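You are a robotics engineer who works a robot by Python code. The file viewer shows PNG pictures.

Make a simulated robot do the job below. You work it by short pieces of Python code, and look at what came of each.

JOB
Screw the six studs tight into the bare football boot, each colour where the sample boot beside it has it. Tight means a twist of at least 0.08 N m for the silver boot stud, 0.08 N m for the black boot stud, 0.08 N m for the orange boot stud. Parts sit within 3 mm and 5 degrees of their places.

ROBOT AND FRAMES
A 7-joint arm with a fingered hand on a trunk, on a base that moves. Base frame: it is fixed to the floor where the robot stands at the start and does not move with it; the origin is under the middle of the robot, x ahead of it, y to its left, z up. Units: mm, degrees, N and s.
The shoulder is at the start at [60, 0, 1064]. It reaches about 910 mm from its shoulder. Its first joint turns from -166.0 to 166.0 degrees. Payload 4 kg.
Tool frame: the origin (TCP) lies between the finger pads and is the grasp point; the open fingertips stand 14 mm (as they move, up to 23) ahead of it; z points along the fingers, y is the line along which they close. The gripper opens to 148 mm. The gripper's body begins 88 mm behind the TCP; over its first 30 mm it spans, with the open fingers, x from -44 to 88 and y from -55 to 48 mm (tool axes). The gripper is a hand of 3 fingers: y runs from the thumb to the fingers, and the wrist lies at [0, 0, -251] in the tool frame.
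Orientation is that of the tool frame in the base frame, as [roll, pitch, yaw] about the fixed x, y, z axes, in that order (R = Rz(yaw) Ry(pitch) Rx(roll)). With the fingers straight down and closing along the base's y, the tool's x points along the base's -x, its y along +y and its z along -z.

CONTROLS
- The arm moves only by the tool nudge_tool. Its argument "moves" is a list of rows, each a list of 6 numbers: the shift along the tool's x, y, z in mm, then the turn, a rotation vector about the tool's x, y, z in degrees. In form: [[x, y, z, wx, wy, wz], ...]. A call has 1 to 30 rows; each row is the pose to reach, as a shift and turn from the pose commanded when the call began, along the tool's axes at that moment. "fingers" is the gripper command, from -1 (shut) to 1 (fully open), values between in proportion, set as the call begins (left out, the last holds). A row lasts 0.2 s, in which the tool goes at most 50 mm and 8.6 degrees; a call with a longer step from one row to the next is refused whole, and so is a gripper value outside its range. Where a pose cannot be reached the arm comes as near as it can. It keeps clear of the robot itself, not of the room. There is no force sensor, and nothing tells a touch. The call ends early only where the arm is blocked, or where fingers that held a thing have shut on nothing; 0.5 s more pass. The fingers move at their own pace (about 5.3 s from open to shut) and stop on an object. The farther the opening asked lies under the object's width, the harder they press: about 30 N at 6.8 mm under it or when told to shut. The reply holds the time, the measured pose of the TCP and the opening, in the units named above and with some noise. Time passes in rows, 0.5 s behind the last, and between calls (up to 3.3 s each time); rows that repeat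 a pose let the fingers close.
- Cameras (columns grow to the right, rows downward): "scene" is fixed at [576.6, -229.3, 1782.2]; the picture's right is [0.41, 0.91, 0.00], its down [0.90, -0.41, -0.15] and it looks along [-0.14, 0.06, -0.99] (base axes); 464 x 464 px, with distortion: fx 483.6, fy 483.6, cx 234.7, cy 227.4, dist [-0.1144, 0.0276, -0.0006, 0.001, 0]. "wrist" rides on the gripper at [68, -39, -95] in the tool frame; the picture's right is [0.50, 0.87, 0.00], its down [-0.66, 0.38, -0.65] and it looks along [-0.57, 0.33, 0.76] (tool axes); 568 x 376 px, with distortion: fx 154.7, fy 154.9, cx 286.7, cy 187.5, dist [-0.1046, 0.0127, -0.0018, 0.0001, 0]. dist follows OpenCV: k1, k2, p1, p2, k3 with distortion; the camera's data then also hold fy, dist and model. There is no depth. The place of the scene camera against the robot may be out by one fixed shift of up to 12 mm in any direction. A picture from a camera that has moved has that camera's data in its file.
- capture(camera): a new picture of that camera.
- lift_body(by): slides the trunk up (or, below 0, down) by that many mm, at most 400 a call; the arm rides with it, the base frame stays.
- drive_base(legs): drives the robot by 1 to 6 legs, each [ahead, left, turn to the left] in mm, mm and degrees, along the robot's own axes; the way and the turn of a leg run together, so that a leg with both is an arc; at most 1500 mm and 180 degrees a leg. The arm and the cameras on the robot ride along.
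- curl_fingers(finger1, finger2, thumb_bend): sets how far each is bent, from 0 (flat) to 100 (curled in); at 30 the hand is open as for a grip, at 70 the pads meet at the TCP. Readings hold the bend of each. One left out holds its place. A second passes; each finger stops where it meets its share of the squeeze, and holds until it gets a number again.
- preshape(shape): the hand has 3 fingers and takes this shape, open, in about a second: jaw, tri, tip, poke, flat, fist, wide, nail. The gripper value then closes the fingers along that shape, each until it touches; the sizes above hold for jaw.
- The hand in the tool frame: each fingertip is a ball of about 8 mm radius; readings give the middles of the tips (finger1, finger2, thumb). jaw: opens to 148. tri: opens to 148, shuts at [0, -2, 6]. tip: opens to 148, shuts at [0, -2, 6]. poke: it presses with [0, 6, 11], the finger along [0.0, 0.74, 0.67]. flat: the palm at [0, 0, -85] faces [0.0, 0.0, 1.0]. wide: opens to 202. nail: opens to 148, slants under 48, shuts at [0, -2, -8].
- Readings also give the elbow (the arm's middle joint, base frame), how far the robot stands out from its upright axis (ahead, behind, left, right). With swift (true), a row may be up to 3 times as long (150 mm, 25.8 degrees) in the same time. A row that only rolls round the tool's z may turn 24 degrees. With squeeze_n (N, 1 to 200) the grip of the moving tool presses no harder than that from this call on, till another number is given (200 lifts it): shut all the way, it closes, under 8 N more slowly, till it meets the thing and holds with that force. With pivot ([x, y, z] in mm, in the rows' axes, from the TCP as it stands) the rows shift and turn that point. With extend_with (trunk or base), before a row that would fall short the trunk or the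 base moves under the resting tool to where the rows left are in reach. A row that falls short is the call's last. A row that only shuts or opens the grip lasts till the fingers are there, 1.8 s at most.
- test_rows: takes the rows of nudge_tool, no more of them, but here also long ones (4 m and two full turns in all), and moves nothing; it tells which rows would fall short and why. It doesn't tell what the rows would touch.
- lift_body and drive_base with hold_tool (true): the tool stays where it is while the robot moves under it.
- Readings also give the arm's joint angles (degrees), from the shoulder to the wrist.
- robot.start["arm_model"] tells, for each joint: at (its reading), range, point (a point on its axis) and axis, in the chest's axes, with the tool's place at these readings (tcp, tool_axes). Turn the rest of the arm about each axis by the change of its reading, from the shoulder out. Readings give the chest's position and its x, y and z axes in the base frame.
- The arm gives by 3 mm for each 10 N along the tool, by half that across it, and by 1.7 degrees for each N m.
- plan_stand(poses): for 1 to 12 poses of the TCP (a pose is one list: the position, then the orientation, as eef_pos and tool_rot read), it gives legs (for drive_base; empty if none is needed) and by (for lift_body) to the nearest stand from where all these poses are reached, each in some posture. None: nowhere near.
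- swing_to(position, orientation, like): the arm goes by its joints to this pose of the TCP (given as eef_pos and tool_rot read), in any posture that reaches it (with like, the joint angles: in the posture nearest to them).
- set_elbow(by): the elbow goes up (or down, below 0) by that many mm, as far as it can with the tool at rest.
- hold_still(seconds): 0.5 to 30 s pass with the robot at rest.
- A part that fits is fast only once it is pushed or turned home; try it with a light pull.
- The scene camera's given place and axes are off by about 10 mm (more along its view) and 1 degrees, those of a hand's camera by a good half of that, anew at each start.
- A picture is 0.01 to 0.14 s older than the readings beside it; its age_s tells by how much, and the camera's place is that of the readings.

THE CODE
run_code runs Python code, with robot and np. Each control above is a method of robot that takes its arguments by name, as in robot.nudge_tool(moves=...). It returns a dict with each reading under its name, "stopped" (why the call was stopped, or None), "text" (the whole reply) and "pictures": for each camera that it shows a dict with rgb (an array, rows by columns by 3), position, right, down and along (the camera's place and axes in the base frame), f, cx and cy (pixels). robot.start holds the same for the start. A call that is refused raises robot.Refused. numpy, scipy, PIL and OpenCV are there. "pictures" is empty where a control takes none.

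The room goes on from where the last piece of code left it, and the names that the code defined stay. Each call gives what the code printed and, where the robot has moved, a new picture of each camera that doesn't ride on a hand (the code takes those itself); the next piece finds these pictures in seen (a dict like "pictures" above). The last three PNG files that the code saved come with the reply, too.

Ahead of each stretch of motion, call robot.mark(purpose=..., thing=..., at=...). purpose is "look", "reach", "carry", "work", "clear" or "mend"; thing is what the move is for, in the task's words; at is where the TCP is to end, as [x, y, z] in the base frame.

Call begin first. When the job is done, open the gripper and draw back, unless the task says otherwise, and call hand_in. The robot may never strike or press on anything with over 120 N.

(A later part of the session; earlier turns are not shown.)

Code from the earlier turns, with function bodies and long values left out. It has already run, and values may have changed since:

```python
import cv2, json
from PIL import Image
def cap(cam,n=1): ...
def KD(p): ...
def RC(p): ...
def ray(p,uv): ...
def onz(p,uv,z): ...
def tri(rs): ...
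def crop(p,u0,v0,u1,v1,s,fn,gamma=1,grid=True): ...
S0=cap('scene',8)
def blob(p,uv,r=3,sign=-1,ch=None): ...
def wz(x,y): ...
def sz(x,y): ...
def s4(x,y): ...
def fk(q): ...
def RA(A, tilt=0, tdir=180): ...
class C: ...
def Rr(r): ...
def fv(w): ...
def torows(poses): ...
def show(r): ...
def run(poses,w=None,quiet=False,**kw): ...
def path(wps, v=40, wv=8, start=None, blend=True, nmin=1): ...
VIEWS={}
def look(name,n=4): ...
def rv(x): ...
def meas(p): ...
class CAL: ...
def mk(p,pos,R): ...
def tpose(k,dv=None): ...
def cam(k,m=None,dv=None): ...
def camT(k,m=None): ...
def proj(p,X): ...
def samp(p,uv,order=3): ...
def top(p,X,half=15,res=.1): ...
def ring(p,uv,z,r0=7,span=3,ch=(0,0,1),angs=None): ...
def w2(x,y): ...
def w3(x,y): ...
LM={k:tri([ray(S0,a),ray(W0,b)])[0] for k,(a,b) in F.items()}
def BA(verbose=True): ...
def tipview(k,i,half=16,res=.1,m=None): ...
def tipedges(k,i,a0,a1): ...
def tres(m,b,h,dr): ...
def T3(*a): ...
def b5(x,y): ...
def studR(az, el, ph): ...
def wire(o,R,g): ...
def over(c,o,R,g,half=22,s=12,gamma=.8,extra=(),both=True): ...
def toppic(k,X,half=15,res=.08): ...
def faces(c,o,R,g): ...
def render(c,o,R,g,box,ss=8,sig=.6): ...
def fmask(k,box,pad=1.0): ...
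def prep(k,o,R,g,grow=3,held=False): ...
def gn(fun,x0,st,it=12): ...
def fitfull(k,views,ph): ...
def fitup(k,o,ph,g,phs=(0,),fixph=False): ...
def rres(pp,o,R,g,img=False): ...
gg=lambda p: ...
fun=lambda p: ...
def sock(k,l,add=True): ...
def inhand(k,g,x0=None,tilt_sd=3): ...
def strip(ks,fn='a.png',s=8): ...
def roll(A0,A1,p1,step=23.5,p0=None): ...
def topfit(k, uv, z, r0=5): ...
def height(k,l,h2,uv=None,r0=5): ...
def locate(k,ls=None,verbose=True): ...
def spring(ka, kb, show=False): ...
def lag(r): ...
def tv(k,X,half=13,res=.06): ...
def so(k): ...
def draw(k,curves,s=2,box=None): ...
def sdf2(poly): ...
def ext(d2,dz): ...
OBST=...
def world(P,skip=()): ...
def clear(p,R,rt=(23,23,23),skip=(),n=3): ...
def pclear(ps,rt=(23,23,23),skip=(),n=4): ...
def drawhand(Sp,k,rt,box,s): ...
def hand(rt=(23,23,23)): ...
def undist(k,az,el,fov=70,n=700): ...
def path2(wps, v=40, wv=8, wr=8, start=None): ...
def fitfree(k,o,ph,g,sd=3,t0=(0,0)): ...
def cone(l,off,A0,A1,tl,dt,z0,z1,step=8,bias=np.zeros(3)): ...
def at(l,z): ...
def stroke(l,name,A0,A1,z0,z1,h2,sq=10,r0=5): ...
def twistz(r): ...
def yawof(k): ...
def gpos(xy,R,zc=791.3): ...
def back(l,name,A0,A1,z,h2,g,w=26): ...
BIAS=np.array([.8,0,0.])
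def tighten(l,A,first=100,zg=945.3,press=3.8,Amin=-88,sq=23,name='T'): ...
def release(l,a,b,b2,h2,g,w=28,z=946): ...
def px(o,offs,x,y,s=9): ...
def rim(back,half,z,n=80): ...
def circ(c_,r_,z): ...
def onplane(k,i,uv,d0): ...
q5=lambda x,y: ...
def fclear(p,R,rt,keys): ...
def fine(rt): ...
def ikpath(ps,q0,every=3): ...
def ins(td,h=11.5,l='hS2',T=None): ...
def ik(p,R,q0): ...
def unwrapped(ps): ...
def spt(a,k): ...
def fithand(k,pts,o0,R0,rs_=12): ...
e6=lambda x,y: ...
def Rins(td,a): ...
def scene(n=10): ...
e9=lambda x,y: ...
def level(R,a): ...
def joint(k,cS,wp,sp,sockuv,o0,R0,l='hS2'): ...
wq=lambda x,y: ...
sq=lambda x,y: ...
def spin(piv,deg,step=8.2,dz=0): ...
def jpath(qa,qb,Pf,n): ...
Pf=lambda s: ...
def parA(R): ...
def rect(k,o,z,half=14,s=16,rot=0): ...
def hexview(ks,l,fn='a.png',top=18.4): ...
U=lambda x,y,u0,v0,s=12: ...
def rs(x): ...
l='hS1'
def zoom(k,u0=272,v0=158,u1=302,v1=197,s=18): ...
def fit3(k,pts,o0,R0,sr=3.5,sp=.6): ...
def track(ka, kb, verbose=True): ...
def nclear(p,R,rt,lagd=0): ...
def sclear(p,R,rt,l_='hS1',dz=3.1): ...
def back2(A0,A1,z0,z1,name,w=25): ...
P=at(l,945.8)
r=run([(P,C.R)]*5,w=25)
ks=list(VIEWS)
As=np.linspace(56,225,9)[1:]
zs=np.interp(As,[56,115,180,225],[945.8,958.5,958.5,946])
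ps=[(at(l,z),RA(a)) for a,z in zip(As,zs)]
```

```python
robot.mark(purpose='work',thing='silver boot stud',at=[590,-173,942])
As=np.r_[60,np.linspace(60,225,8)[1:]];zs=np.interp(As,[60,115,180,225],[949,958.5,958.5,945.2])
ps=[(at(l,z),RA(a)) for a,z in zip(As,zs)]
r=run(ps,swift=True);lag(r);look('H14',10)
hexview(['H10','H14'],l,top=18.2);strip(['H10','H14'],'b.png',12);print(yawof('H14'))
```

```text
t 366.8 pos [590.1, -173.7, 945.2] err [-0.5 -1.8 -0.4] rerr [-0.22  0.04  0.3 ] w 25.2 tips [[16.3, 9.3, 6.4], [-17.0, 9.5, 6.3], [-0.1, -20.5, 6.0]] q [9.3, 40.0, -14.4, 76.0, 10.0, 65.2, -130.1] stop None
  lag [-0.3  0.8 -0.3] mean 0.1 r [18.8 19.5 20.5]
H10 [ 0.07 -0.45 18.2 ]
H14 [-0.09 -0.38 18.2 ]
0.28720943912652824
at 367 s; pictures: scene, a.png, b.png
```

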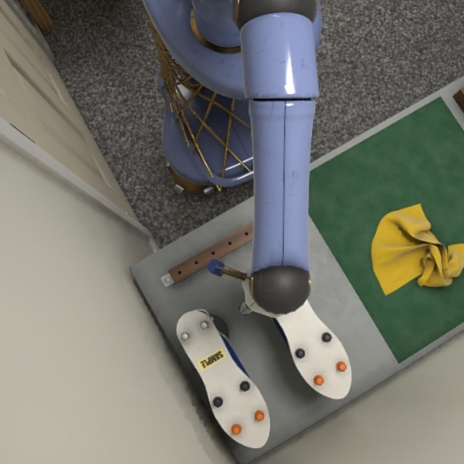

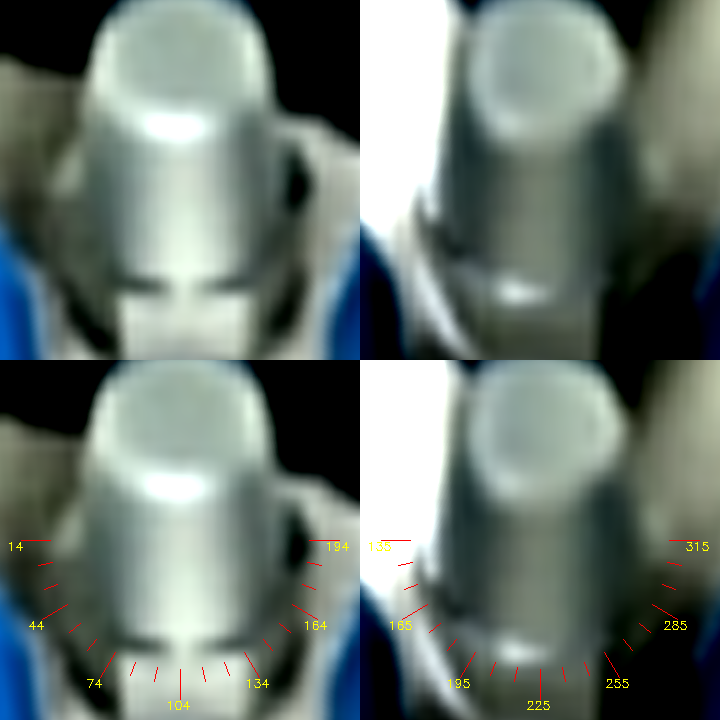

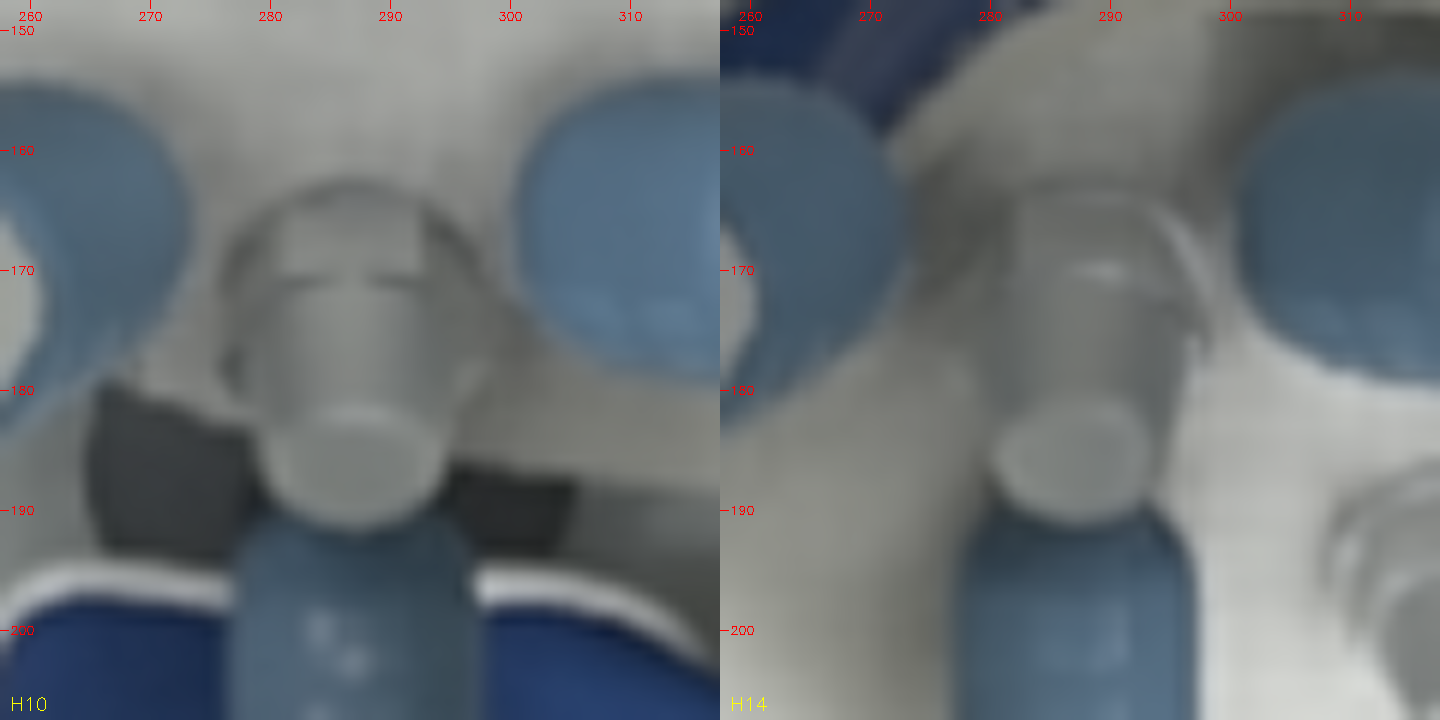

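```python
P=at(l,945.0);run([(P,C.R)]*3,w=0,squeeze_n=27,quiet=True);lag(C.r)
dirv=lambda a:np.array([np.cos(np.radians(a)),np.sin(np.radians(a)),0])
P=at(l,941.6)
r=run([(P,RA(221)),(P+1.6*dirv(190),RA(214)),(P+3.2*dirv(188),RA(207))]);lag(r);look('H15',8);print('yaw',yawof('H15'))
strip(['H14','H15'],'b.png',12)
```

```text
lag [0.1 4.  0. ] mean 1.4 r [11.6  9.8 11.2]
t 369.6 pos [590.0, -171.9, 948.5] err [2.6 0.4 6.5] rerr [-0.12 -0.39  0.4 ] w 15.6 tips [[10.9, 3.9, 3.9], [-7.6, 7.7, 4.2], [0.0, -11.2, 2.8]] q [7.4, 39.9, -17.8, 76.4, 12.6, 65.2, -113.9] stop None
  lag [-10.3 -15.4   0. ] mean -8.6 r [11.6 10.8 11.2]
yaw 0.37736459179278004
at 370 s; pictures: scene, b.png
```

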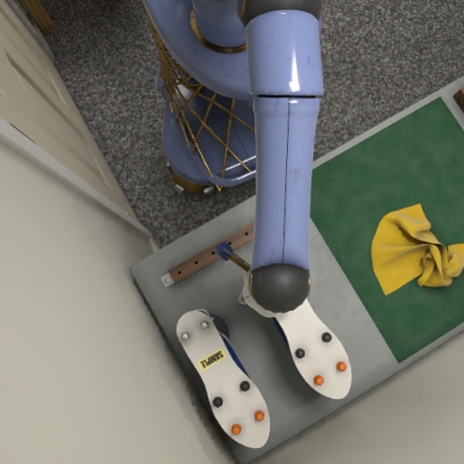

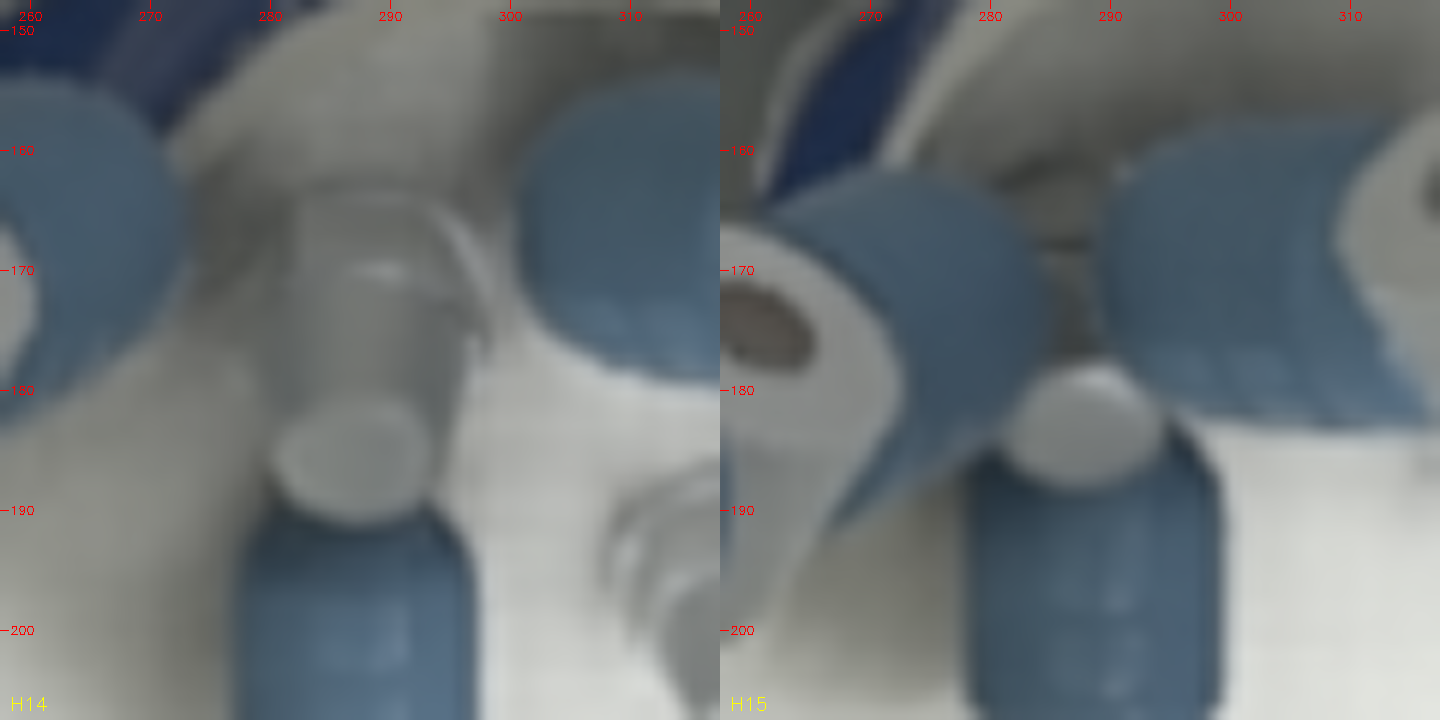

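```python
robot.mark(purpose='mend',thing='silver boot stud',at=[590,-173,942])
P=at(l,947)
run([(P,C.R)]*3,w=24,quiet=True);run([(P,C.R)],w=24,quiet=True);lag(C.r)
P=at(l,941.4);r=run([(at(l,945),RA(213)),(at(l,943),RA(219)),(P,RA(225))]);lag(r);look('H16',6)
r=run([(P,C.R)]*2,w=0,squeeze_n=22);lag(r);look('H17',6);print('yaw',yawof('H16'),yawof('H17'))
strip(['H16','H17'],'b.png',12)
```

```text
lag [-0.6  1.4  1.7] mean 0.8 r [20.8 19.8 20.2]
t 372.0 pos [589.3, -171.8, 944.0] err [-1.3  0.1  2.2] rerr [-0.32  0.02  0.5 ] w 24.6 tips [[15.8, 11.4, 4.3], [-17.4, 8.4, 5.6], [0.6, -20.2, 5.3]] q [8.5, 40.1, -15.5, 76.2, 10.6, 65.0, -130.5] stop None
  lag [5.8 4.2 1.7] mean 3.9 r [19.5 19.3 20.2]
t 373.3 pos [590.2, -173.0, 943.3] err [-0.4 -1.1  1.5] rerr [-0.46 -0.23  0.5 ] w 14.0 tips [[11.6, 6.8, 4.7], [-10.8, 6.9, 4.5], [0.2, -14.5, 4.8]] q [8.5, 40.0, -15.5, 76.4, 10.6, 64.7, -130.5] stop None
  lag [ 0.4 -2.6  0.8] mean -0.5 r [13.4 12.8 14.5]
yaw 0.48722465922537417 0.4610952399844526
at 373 s; pictures: scene, b.png
```

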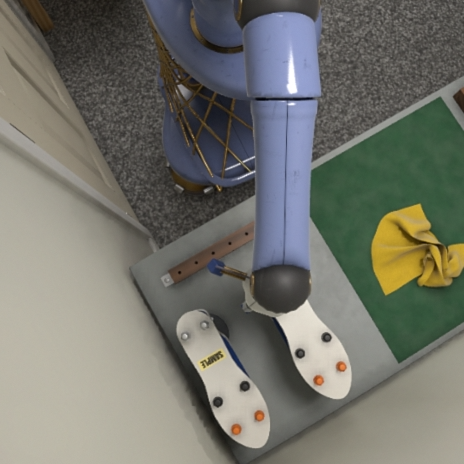

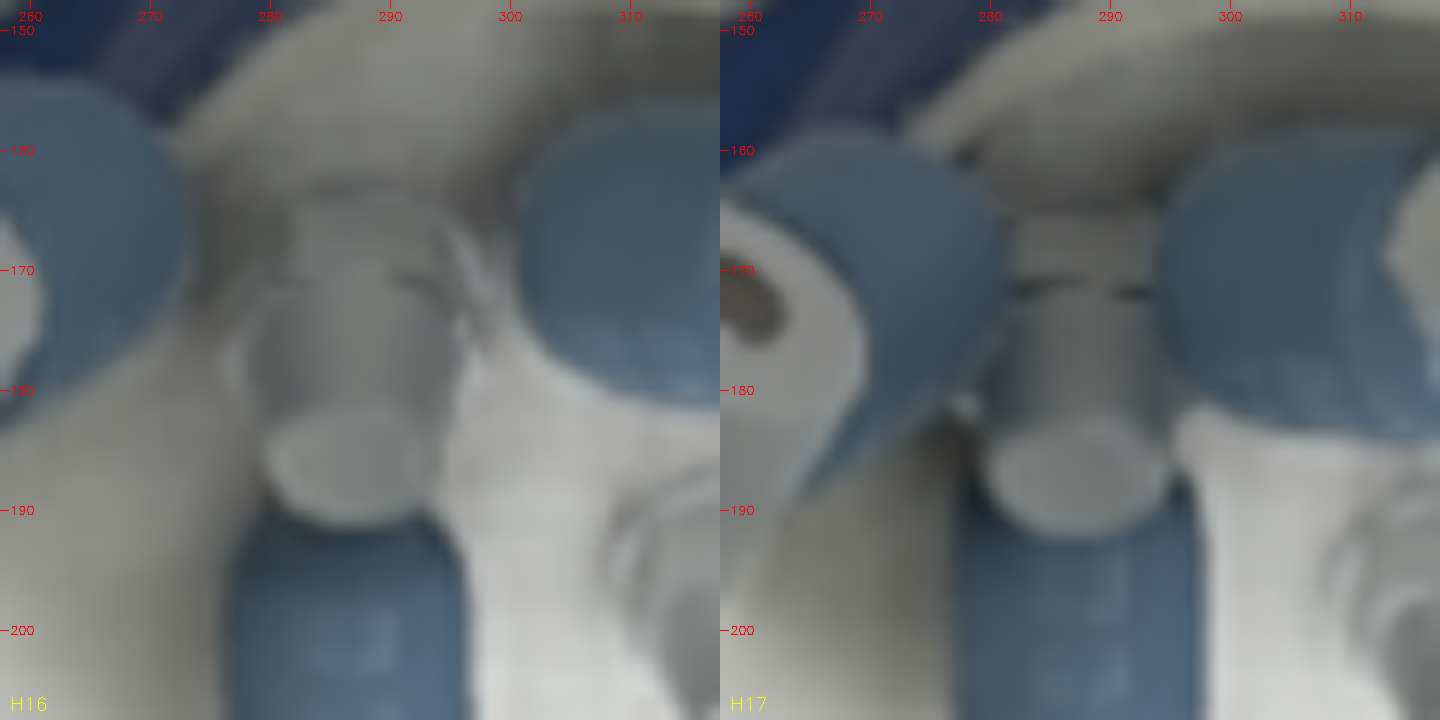

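```python
robot.mark(purpose='work',thing='silver boot stud',at=[590,-173,942])
r=run([(P+.7*dirv(190),RA(218)),(P+1.4*dirv(188),RA(211)),(P+2*dirv(185),RA(204))]);lag(r);look('H18',8);print('yaw',yawof('H18'))
r=run([(P+2.5*dirv(180),RA(196))]);lag(r);look('H19',8);print('yaw',yawof('H19'))
strip(['H17','H18','H19'],'b.png',9)
```

```text
t 374.4 pos [590.0, -172.9, 943.0] err [ 1.4 -0.8  1.2] rerr [-0.43 -0.26  1.  ] w 14.5 tips [[12.8, 4.3, 4.0], [-9.2, 9.3, 5.3], [0.2, -14.5, 4.8]] q [6.2, 40.3, -19.4, 76.8, 13.4, 64.8, -111.9] stop None
  lag [-11.4 -15.3   0.8] mean -8.7 r [13.5 13.1 14.5]
yaw 1.002477360866596
t 375.0 pos [588.5, -172.5, 943.4] err [ 0.4 -0.6  1.6] rerr [-0.27 -0.24  0.6 ] w 14.8 tips [[11.9, 4.5, 4.6], [-8.7, 10.1, 4.1], [0.2, -14.5, 4.8]] q [5.3, 40.4, -20.9, 77.0, 14.6, 64.8, -104.4] stop None
  lag [ -9.3 -19.3   0.8] mean -9.3 r [12.7 13.3 14.5]
yaw 0.6407356869566121
at 375 s; pictures: scene, b.png
```

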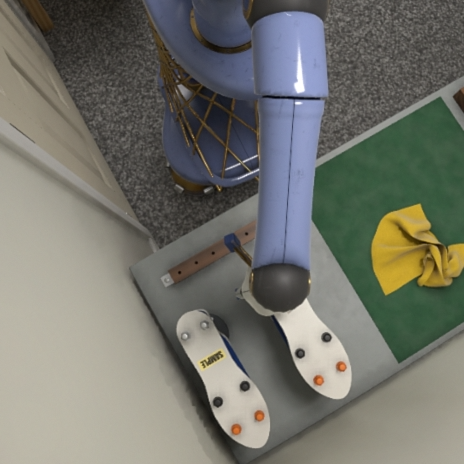

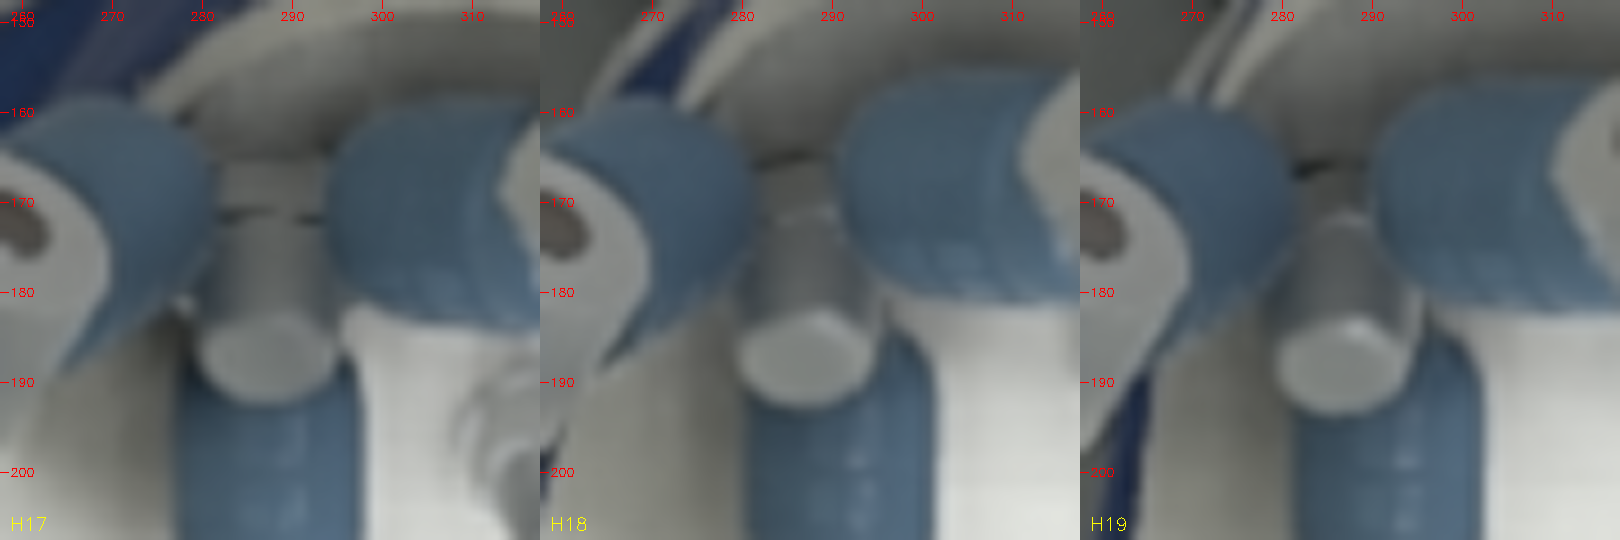

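```python
robot.mark(purpose='clear',thing='silver boot stud',at=[440,-110,1060])
P=at(l,945.5)
r=run([(P,C.R)]*5,w=27,quiet=True);lag(r);look('H20',8);print('yaw',yawof('H20'))
OBST['hS1']=(*LM['hS1'][:2],930,948.5)
T=np.array(r['fingertips']);assert np.hypot(T[:,0],T[:,1]).min()>17
r=run([(P+[0,0,6],C.R),(P+[0,0,18],C.R),(P+[0,0,32],C.R)]);look('H21',8)
ps=path([(np.array([560,-160,1020.]),RA(190)),(np.array([440,-110,1060.]),RA(175))],v=35)
print(pclear(ps,rt=(30,30,30),n=3))
r=run(ps,w=80,squeeze_n=200)
cS=scene(10);look('H22',8)
crop(cS,160,250,370,460,5,'c.png',grid=False);hexview(['H16','H20'],l,top=18.2)
Image.fromarray(cv2.resize(np.clip(VIEWS['H21']['rgb'],0,255).astype(np.uint8),None,fx=2,fy=2,interpolation=cv2.INTER_CUBIC)).save('b.png')
```

```text
lag [-2.1 -1.4  1.1] mean -0.8 r [21.8 20.7 21.1]
yaw 0.11993489992300044
t 377.4 pos [589.8, -172.5, 977.5] err [-0.8 -0.6 -0.4] rerr [-0.22 -0.05  0.1 ] w 27.4 tips [[19.3, 10.2, 5.8], [-17.7, 10.8, 5.8], [0.4, -21.1, 6.4]] q [5.5, 38.8, -21.0, 73.5, 13.6, 70.0, -103.0] stop None
[(20.1, 'hS2', 0), (22.8, 'hS1', 0), (34.3, 'boot', 0)]
t 379.3 pos [438.6, -111.1, 1057.9] err [-1.4 -1.1 -2.1] rerr [-0.28 -0.05  0.3 ] w 79.5 tips [[41.3, 24.2, 5.5], [-41.2, 24.1, 6.2], [0.1, -47.6, 5.8]] q [-10.1, 6.9, -28.9, 105.4, 3.3, 68.6, -75.0] stop None
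H16 [-0.31  0.24 18.2 ]
H20 [-0.37 -0.37 18.2 ]
at 379 s; pictures: scene, c.png, a.png, b.png
```

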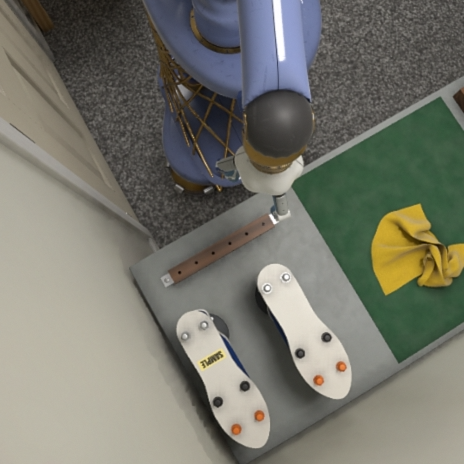

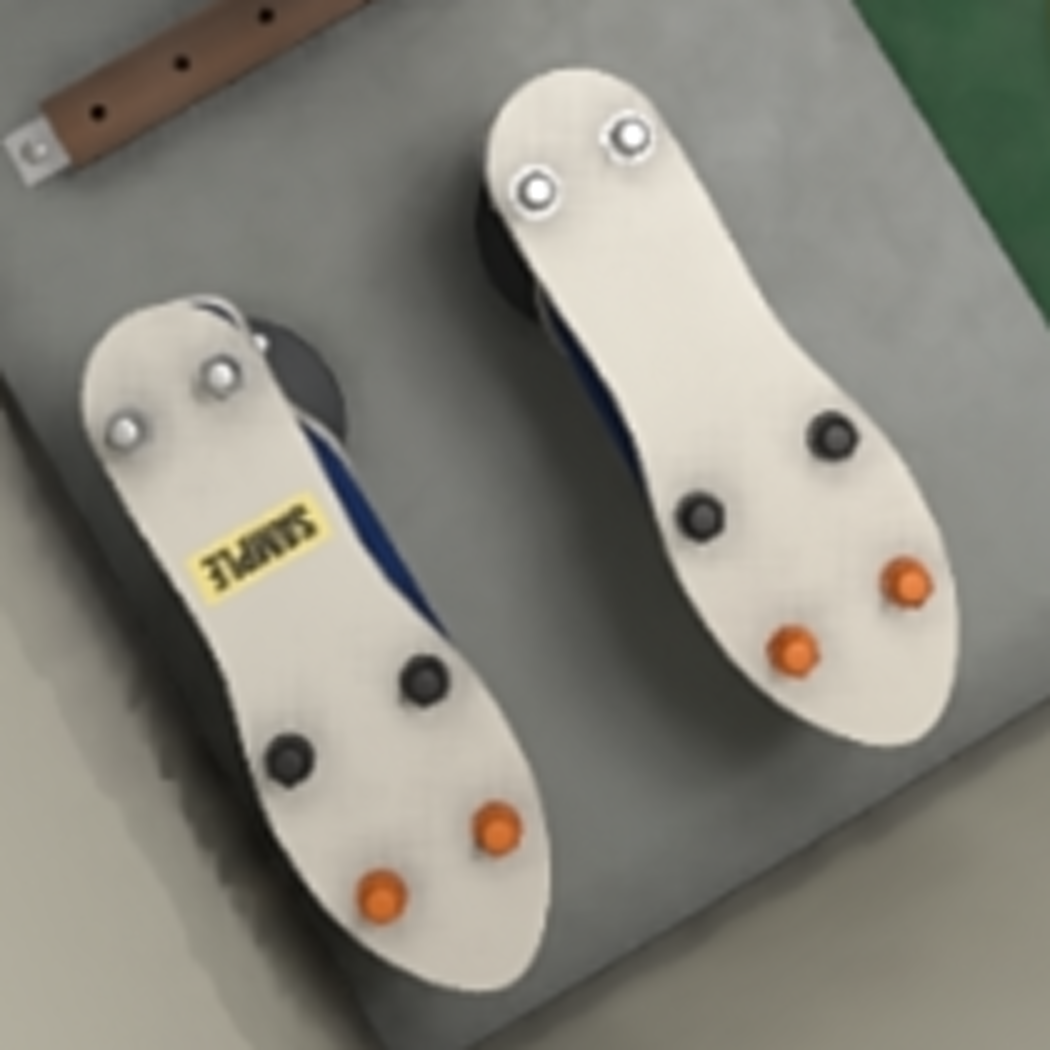

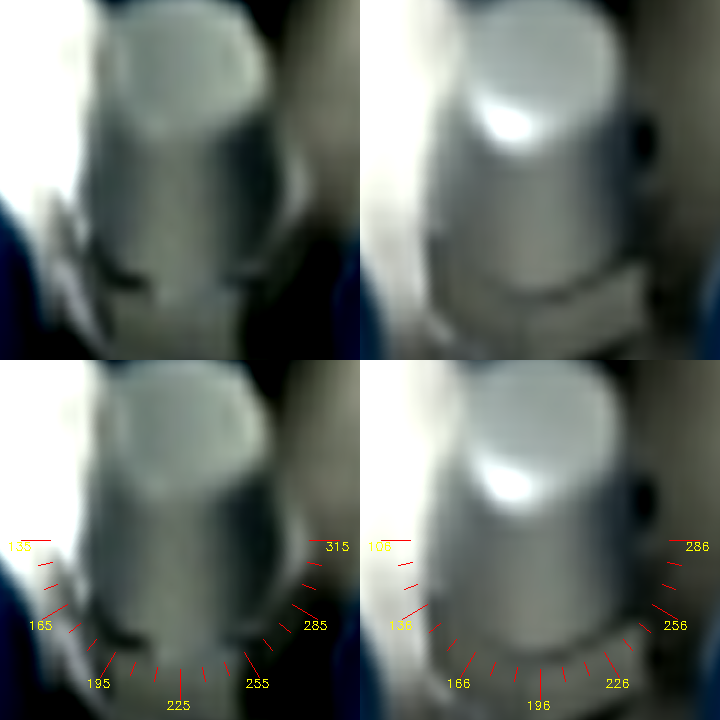

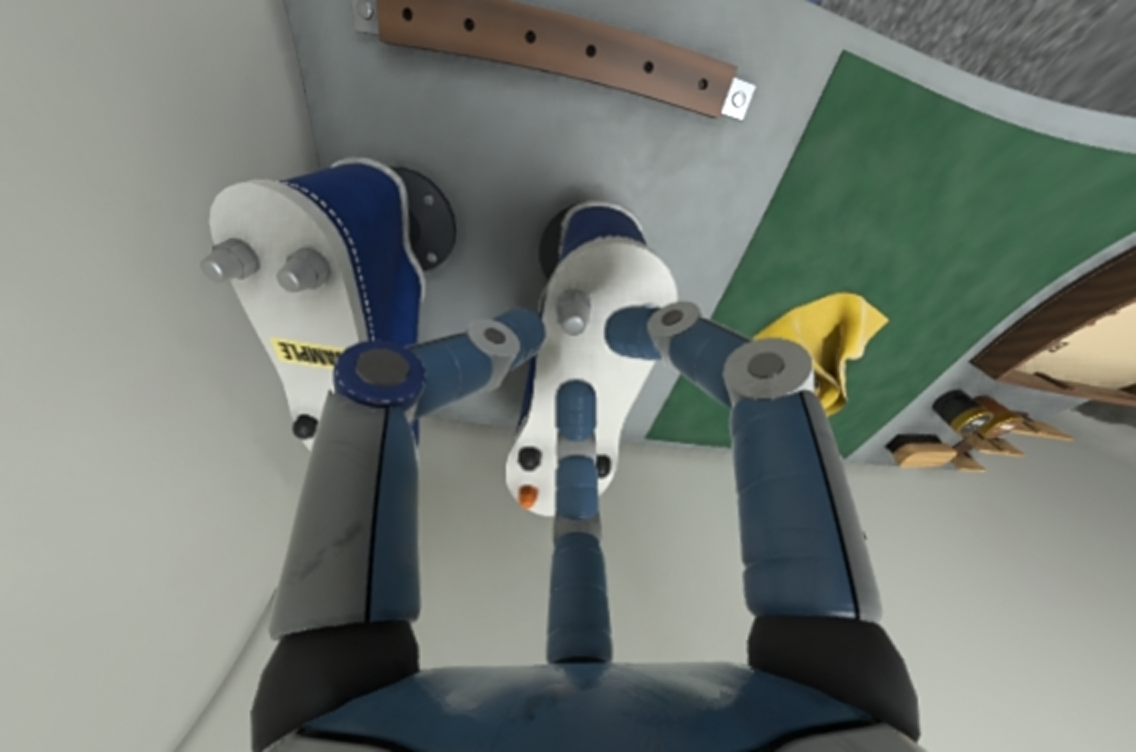

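```python
a=np.clip(S0['rgb'],0,255).astype(np.float32);b=np.clip(cS['rgb'],0,255).astype(np.float32)
d=np.clip(np.abs(a-b*np.median(a/(b+1e-3)))*3,0,255)
Image.fromarray(np.hstack([a,b,d]).astype(np.uint8)).resize((1856,619),Image.BICUBIC).save('a.png')
Image.fromarray(cv2.resize(np.clip(VIEWS['H22']['rgb'],0,255).astype(np.uint8),None,fx=2,fy=2,interpolation=cv2.INTER_CUBIC)).save('b.png')
```

```text
at 379 s; pictures: a.png, b.png
```

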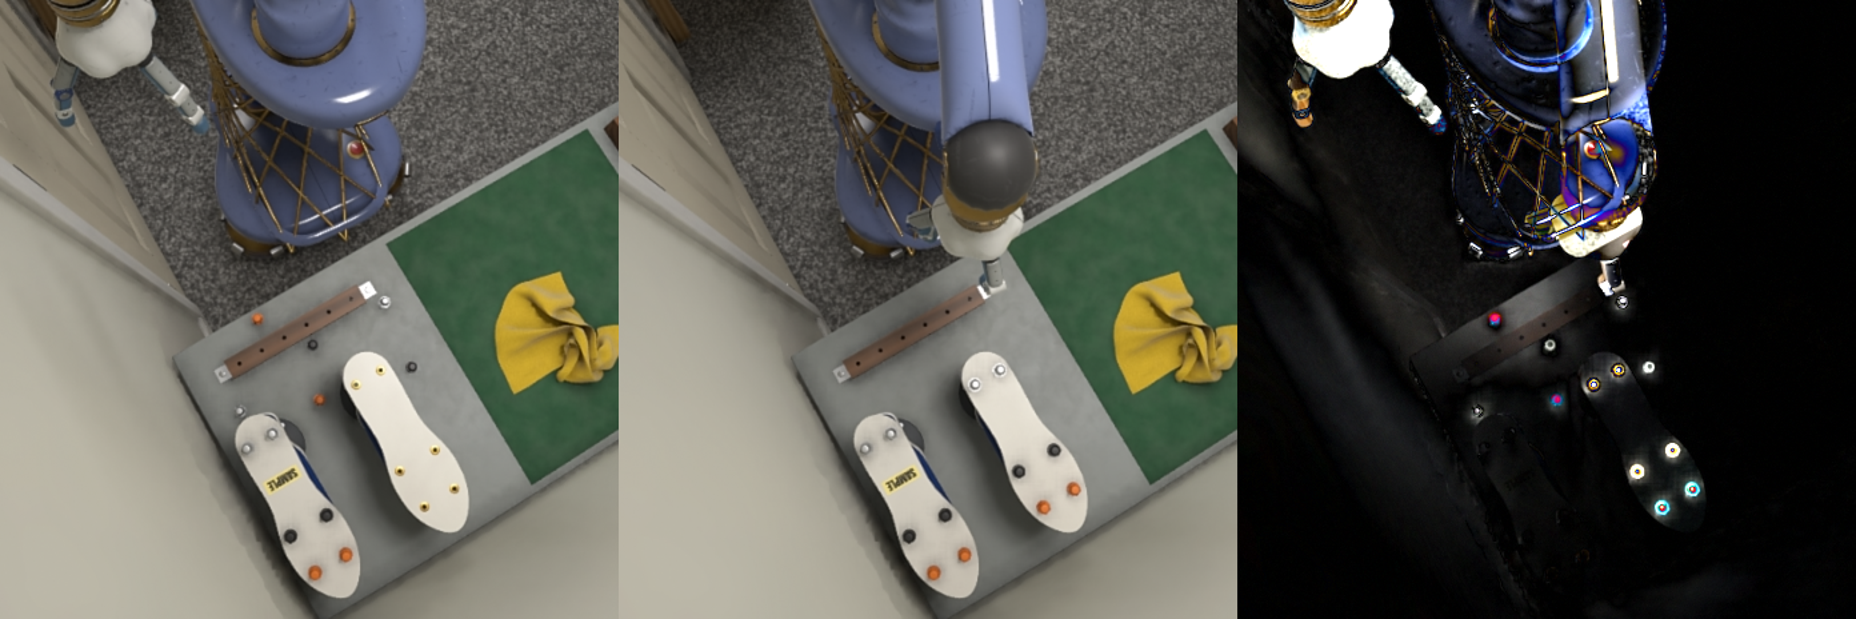

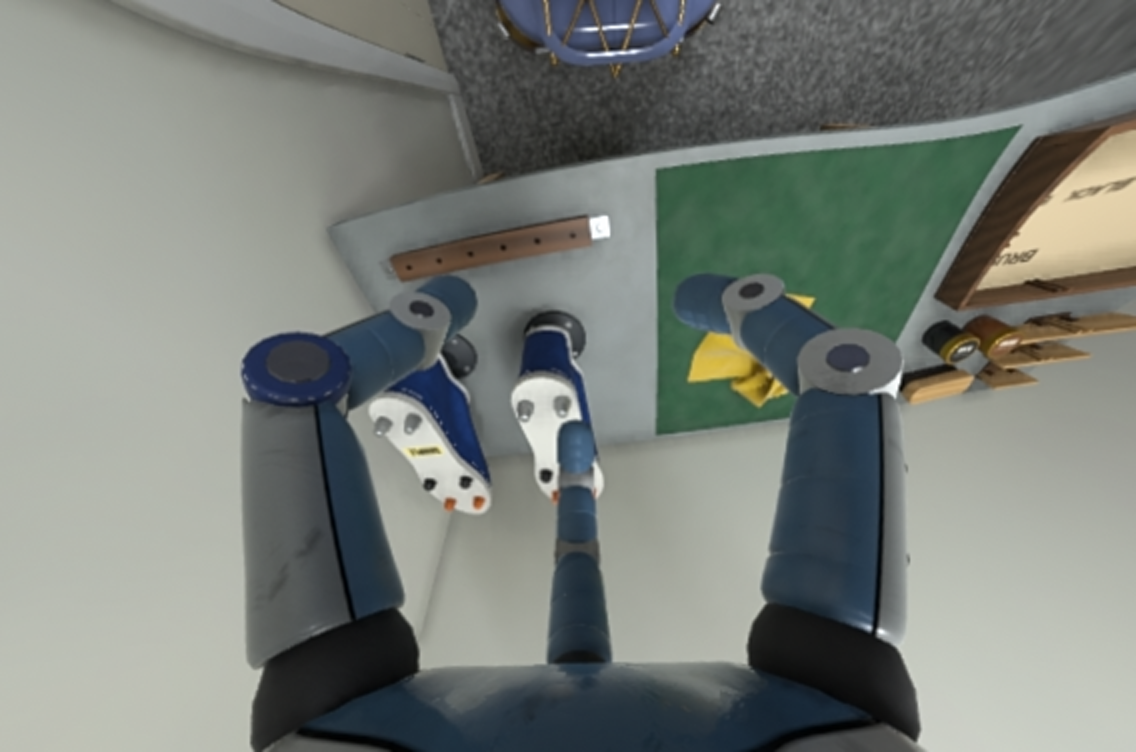

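Request:
hand_in()

```text
Handed in.
```

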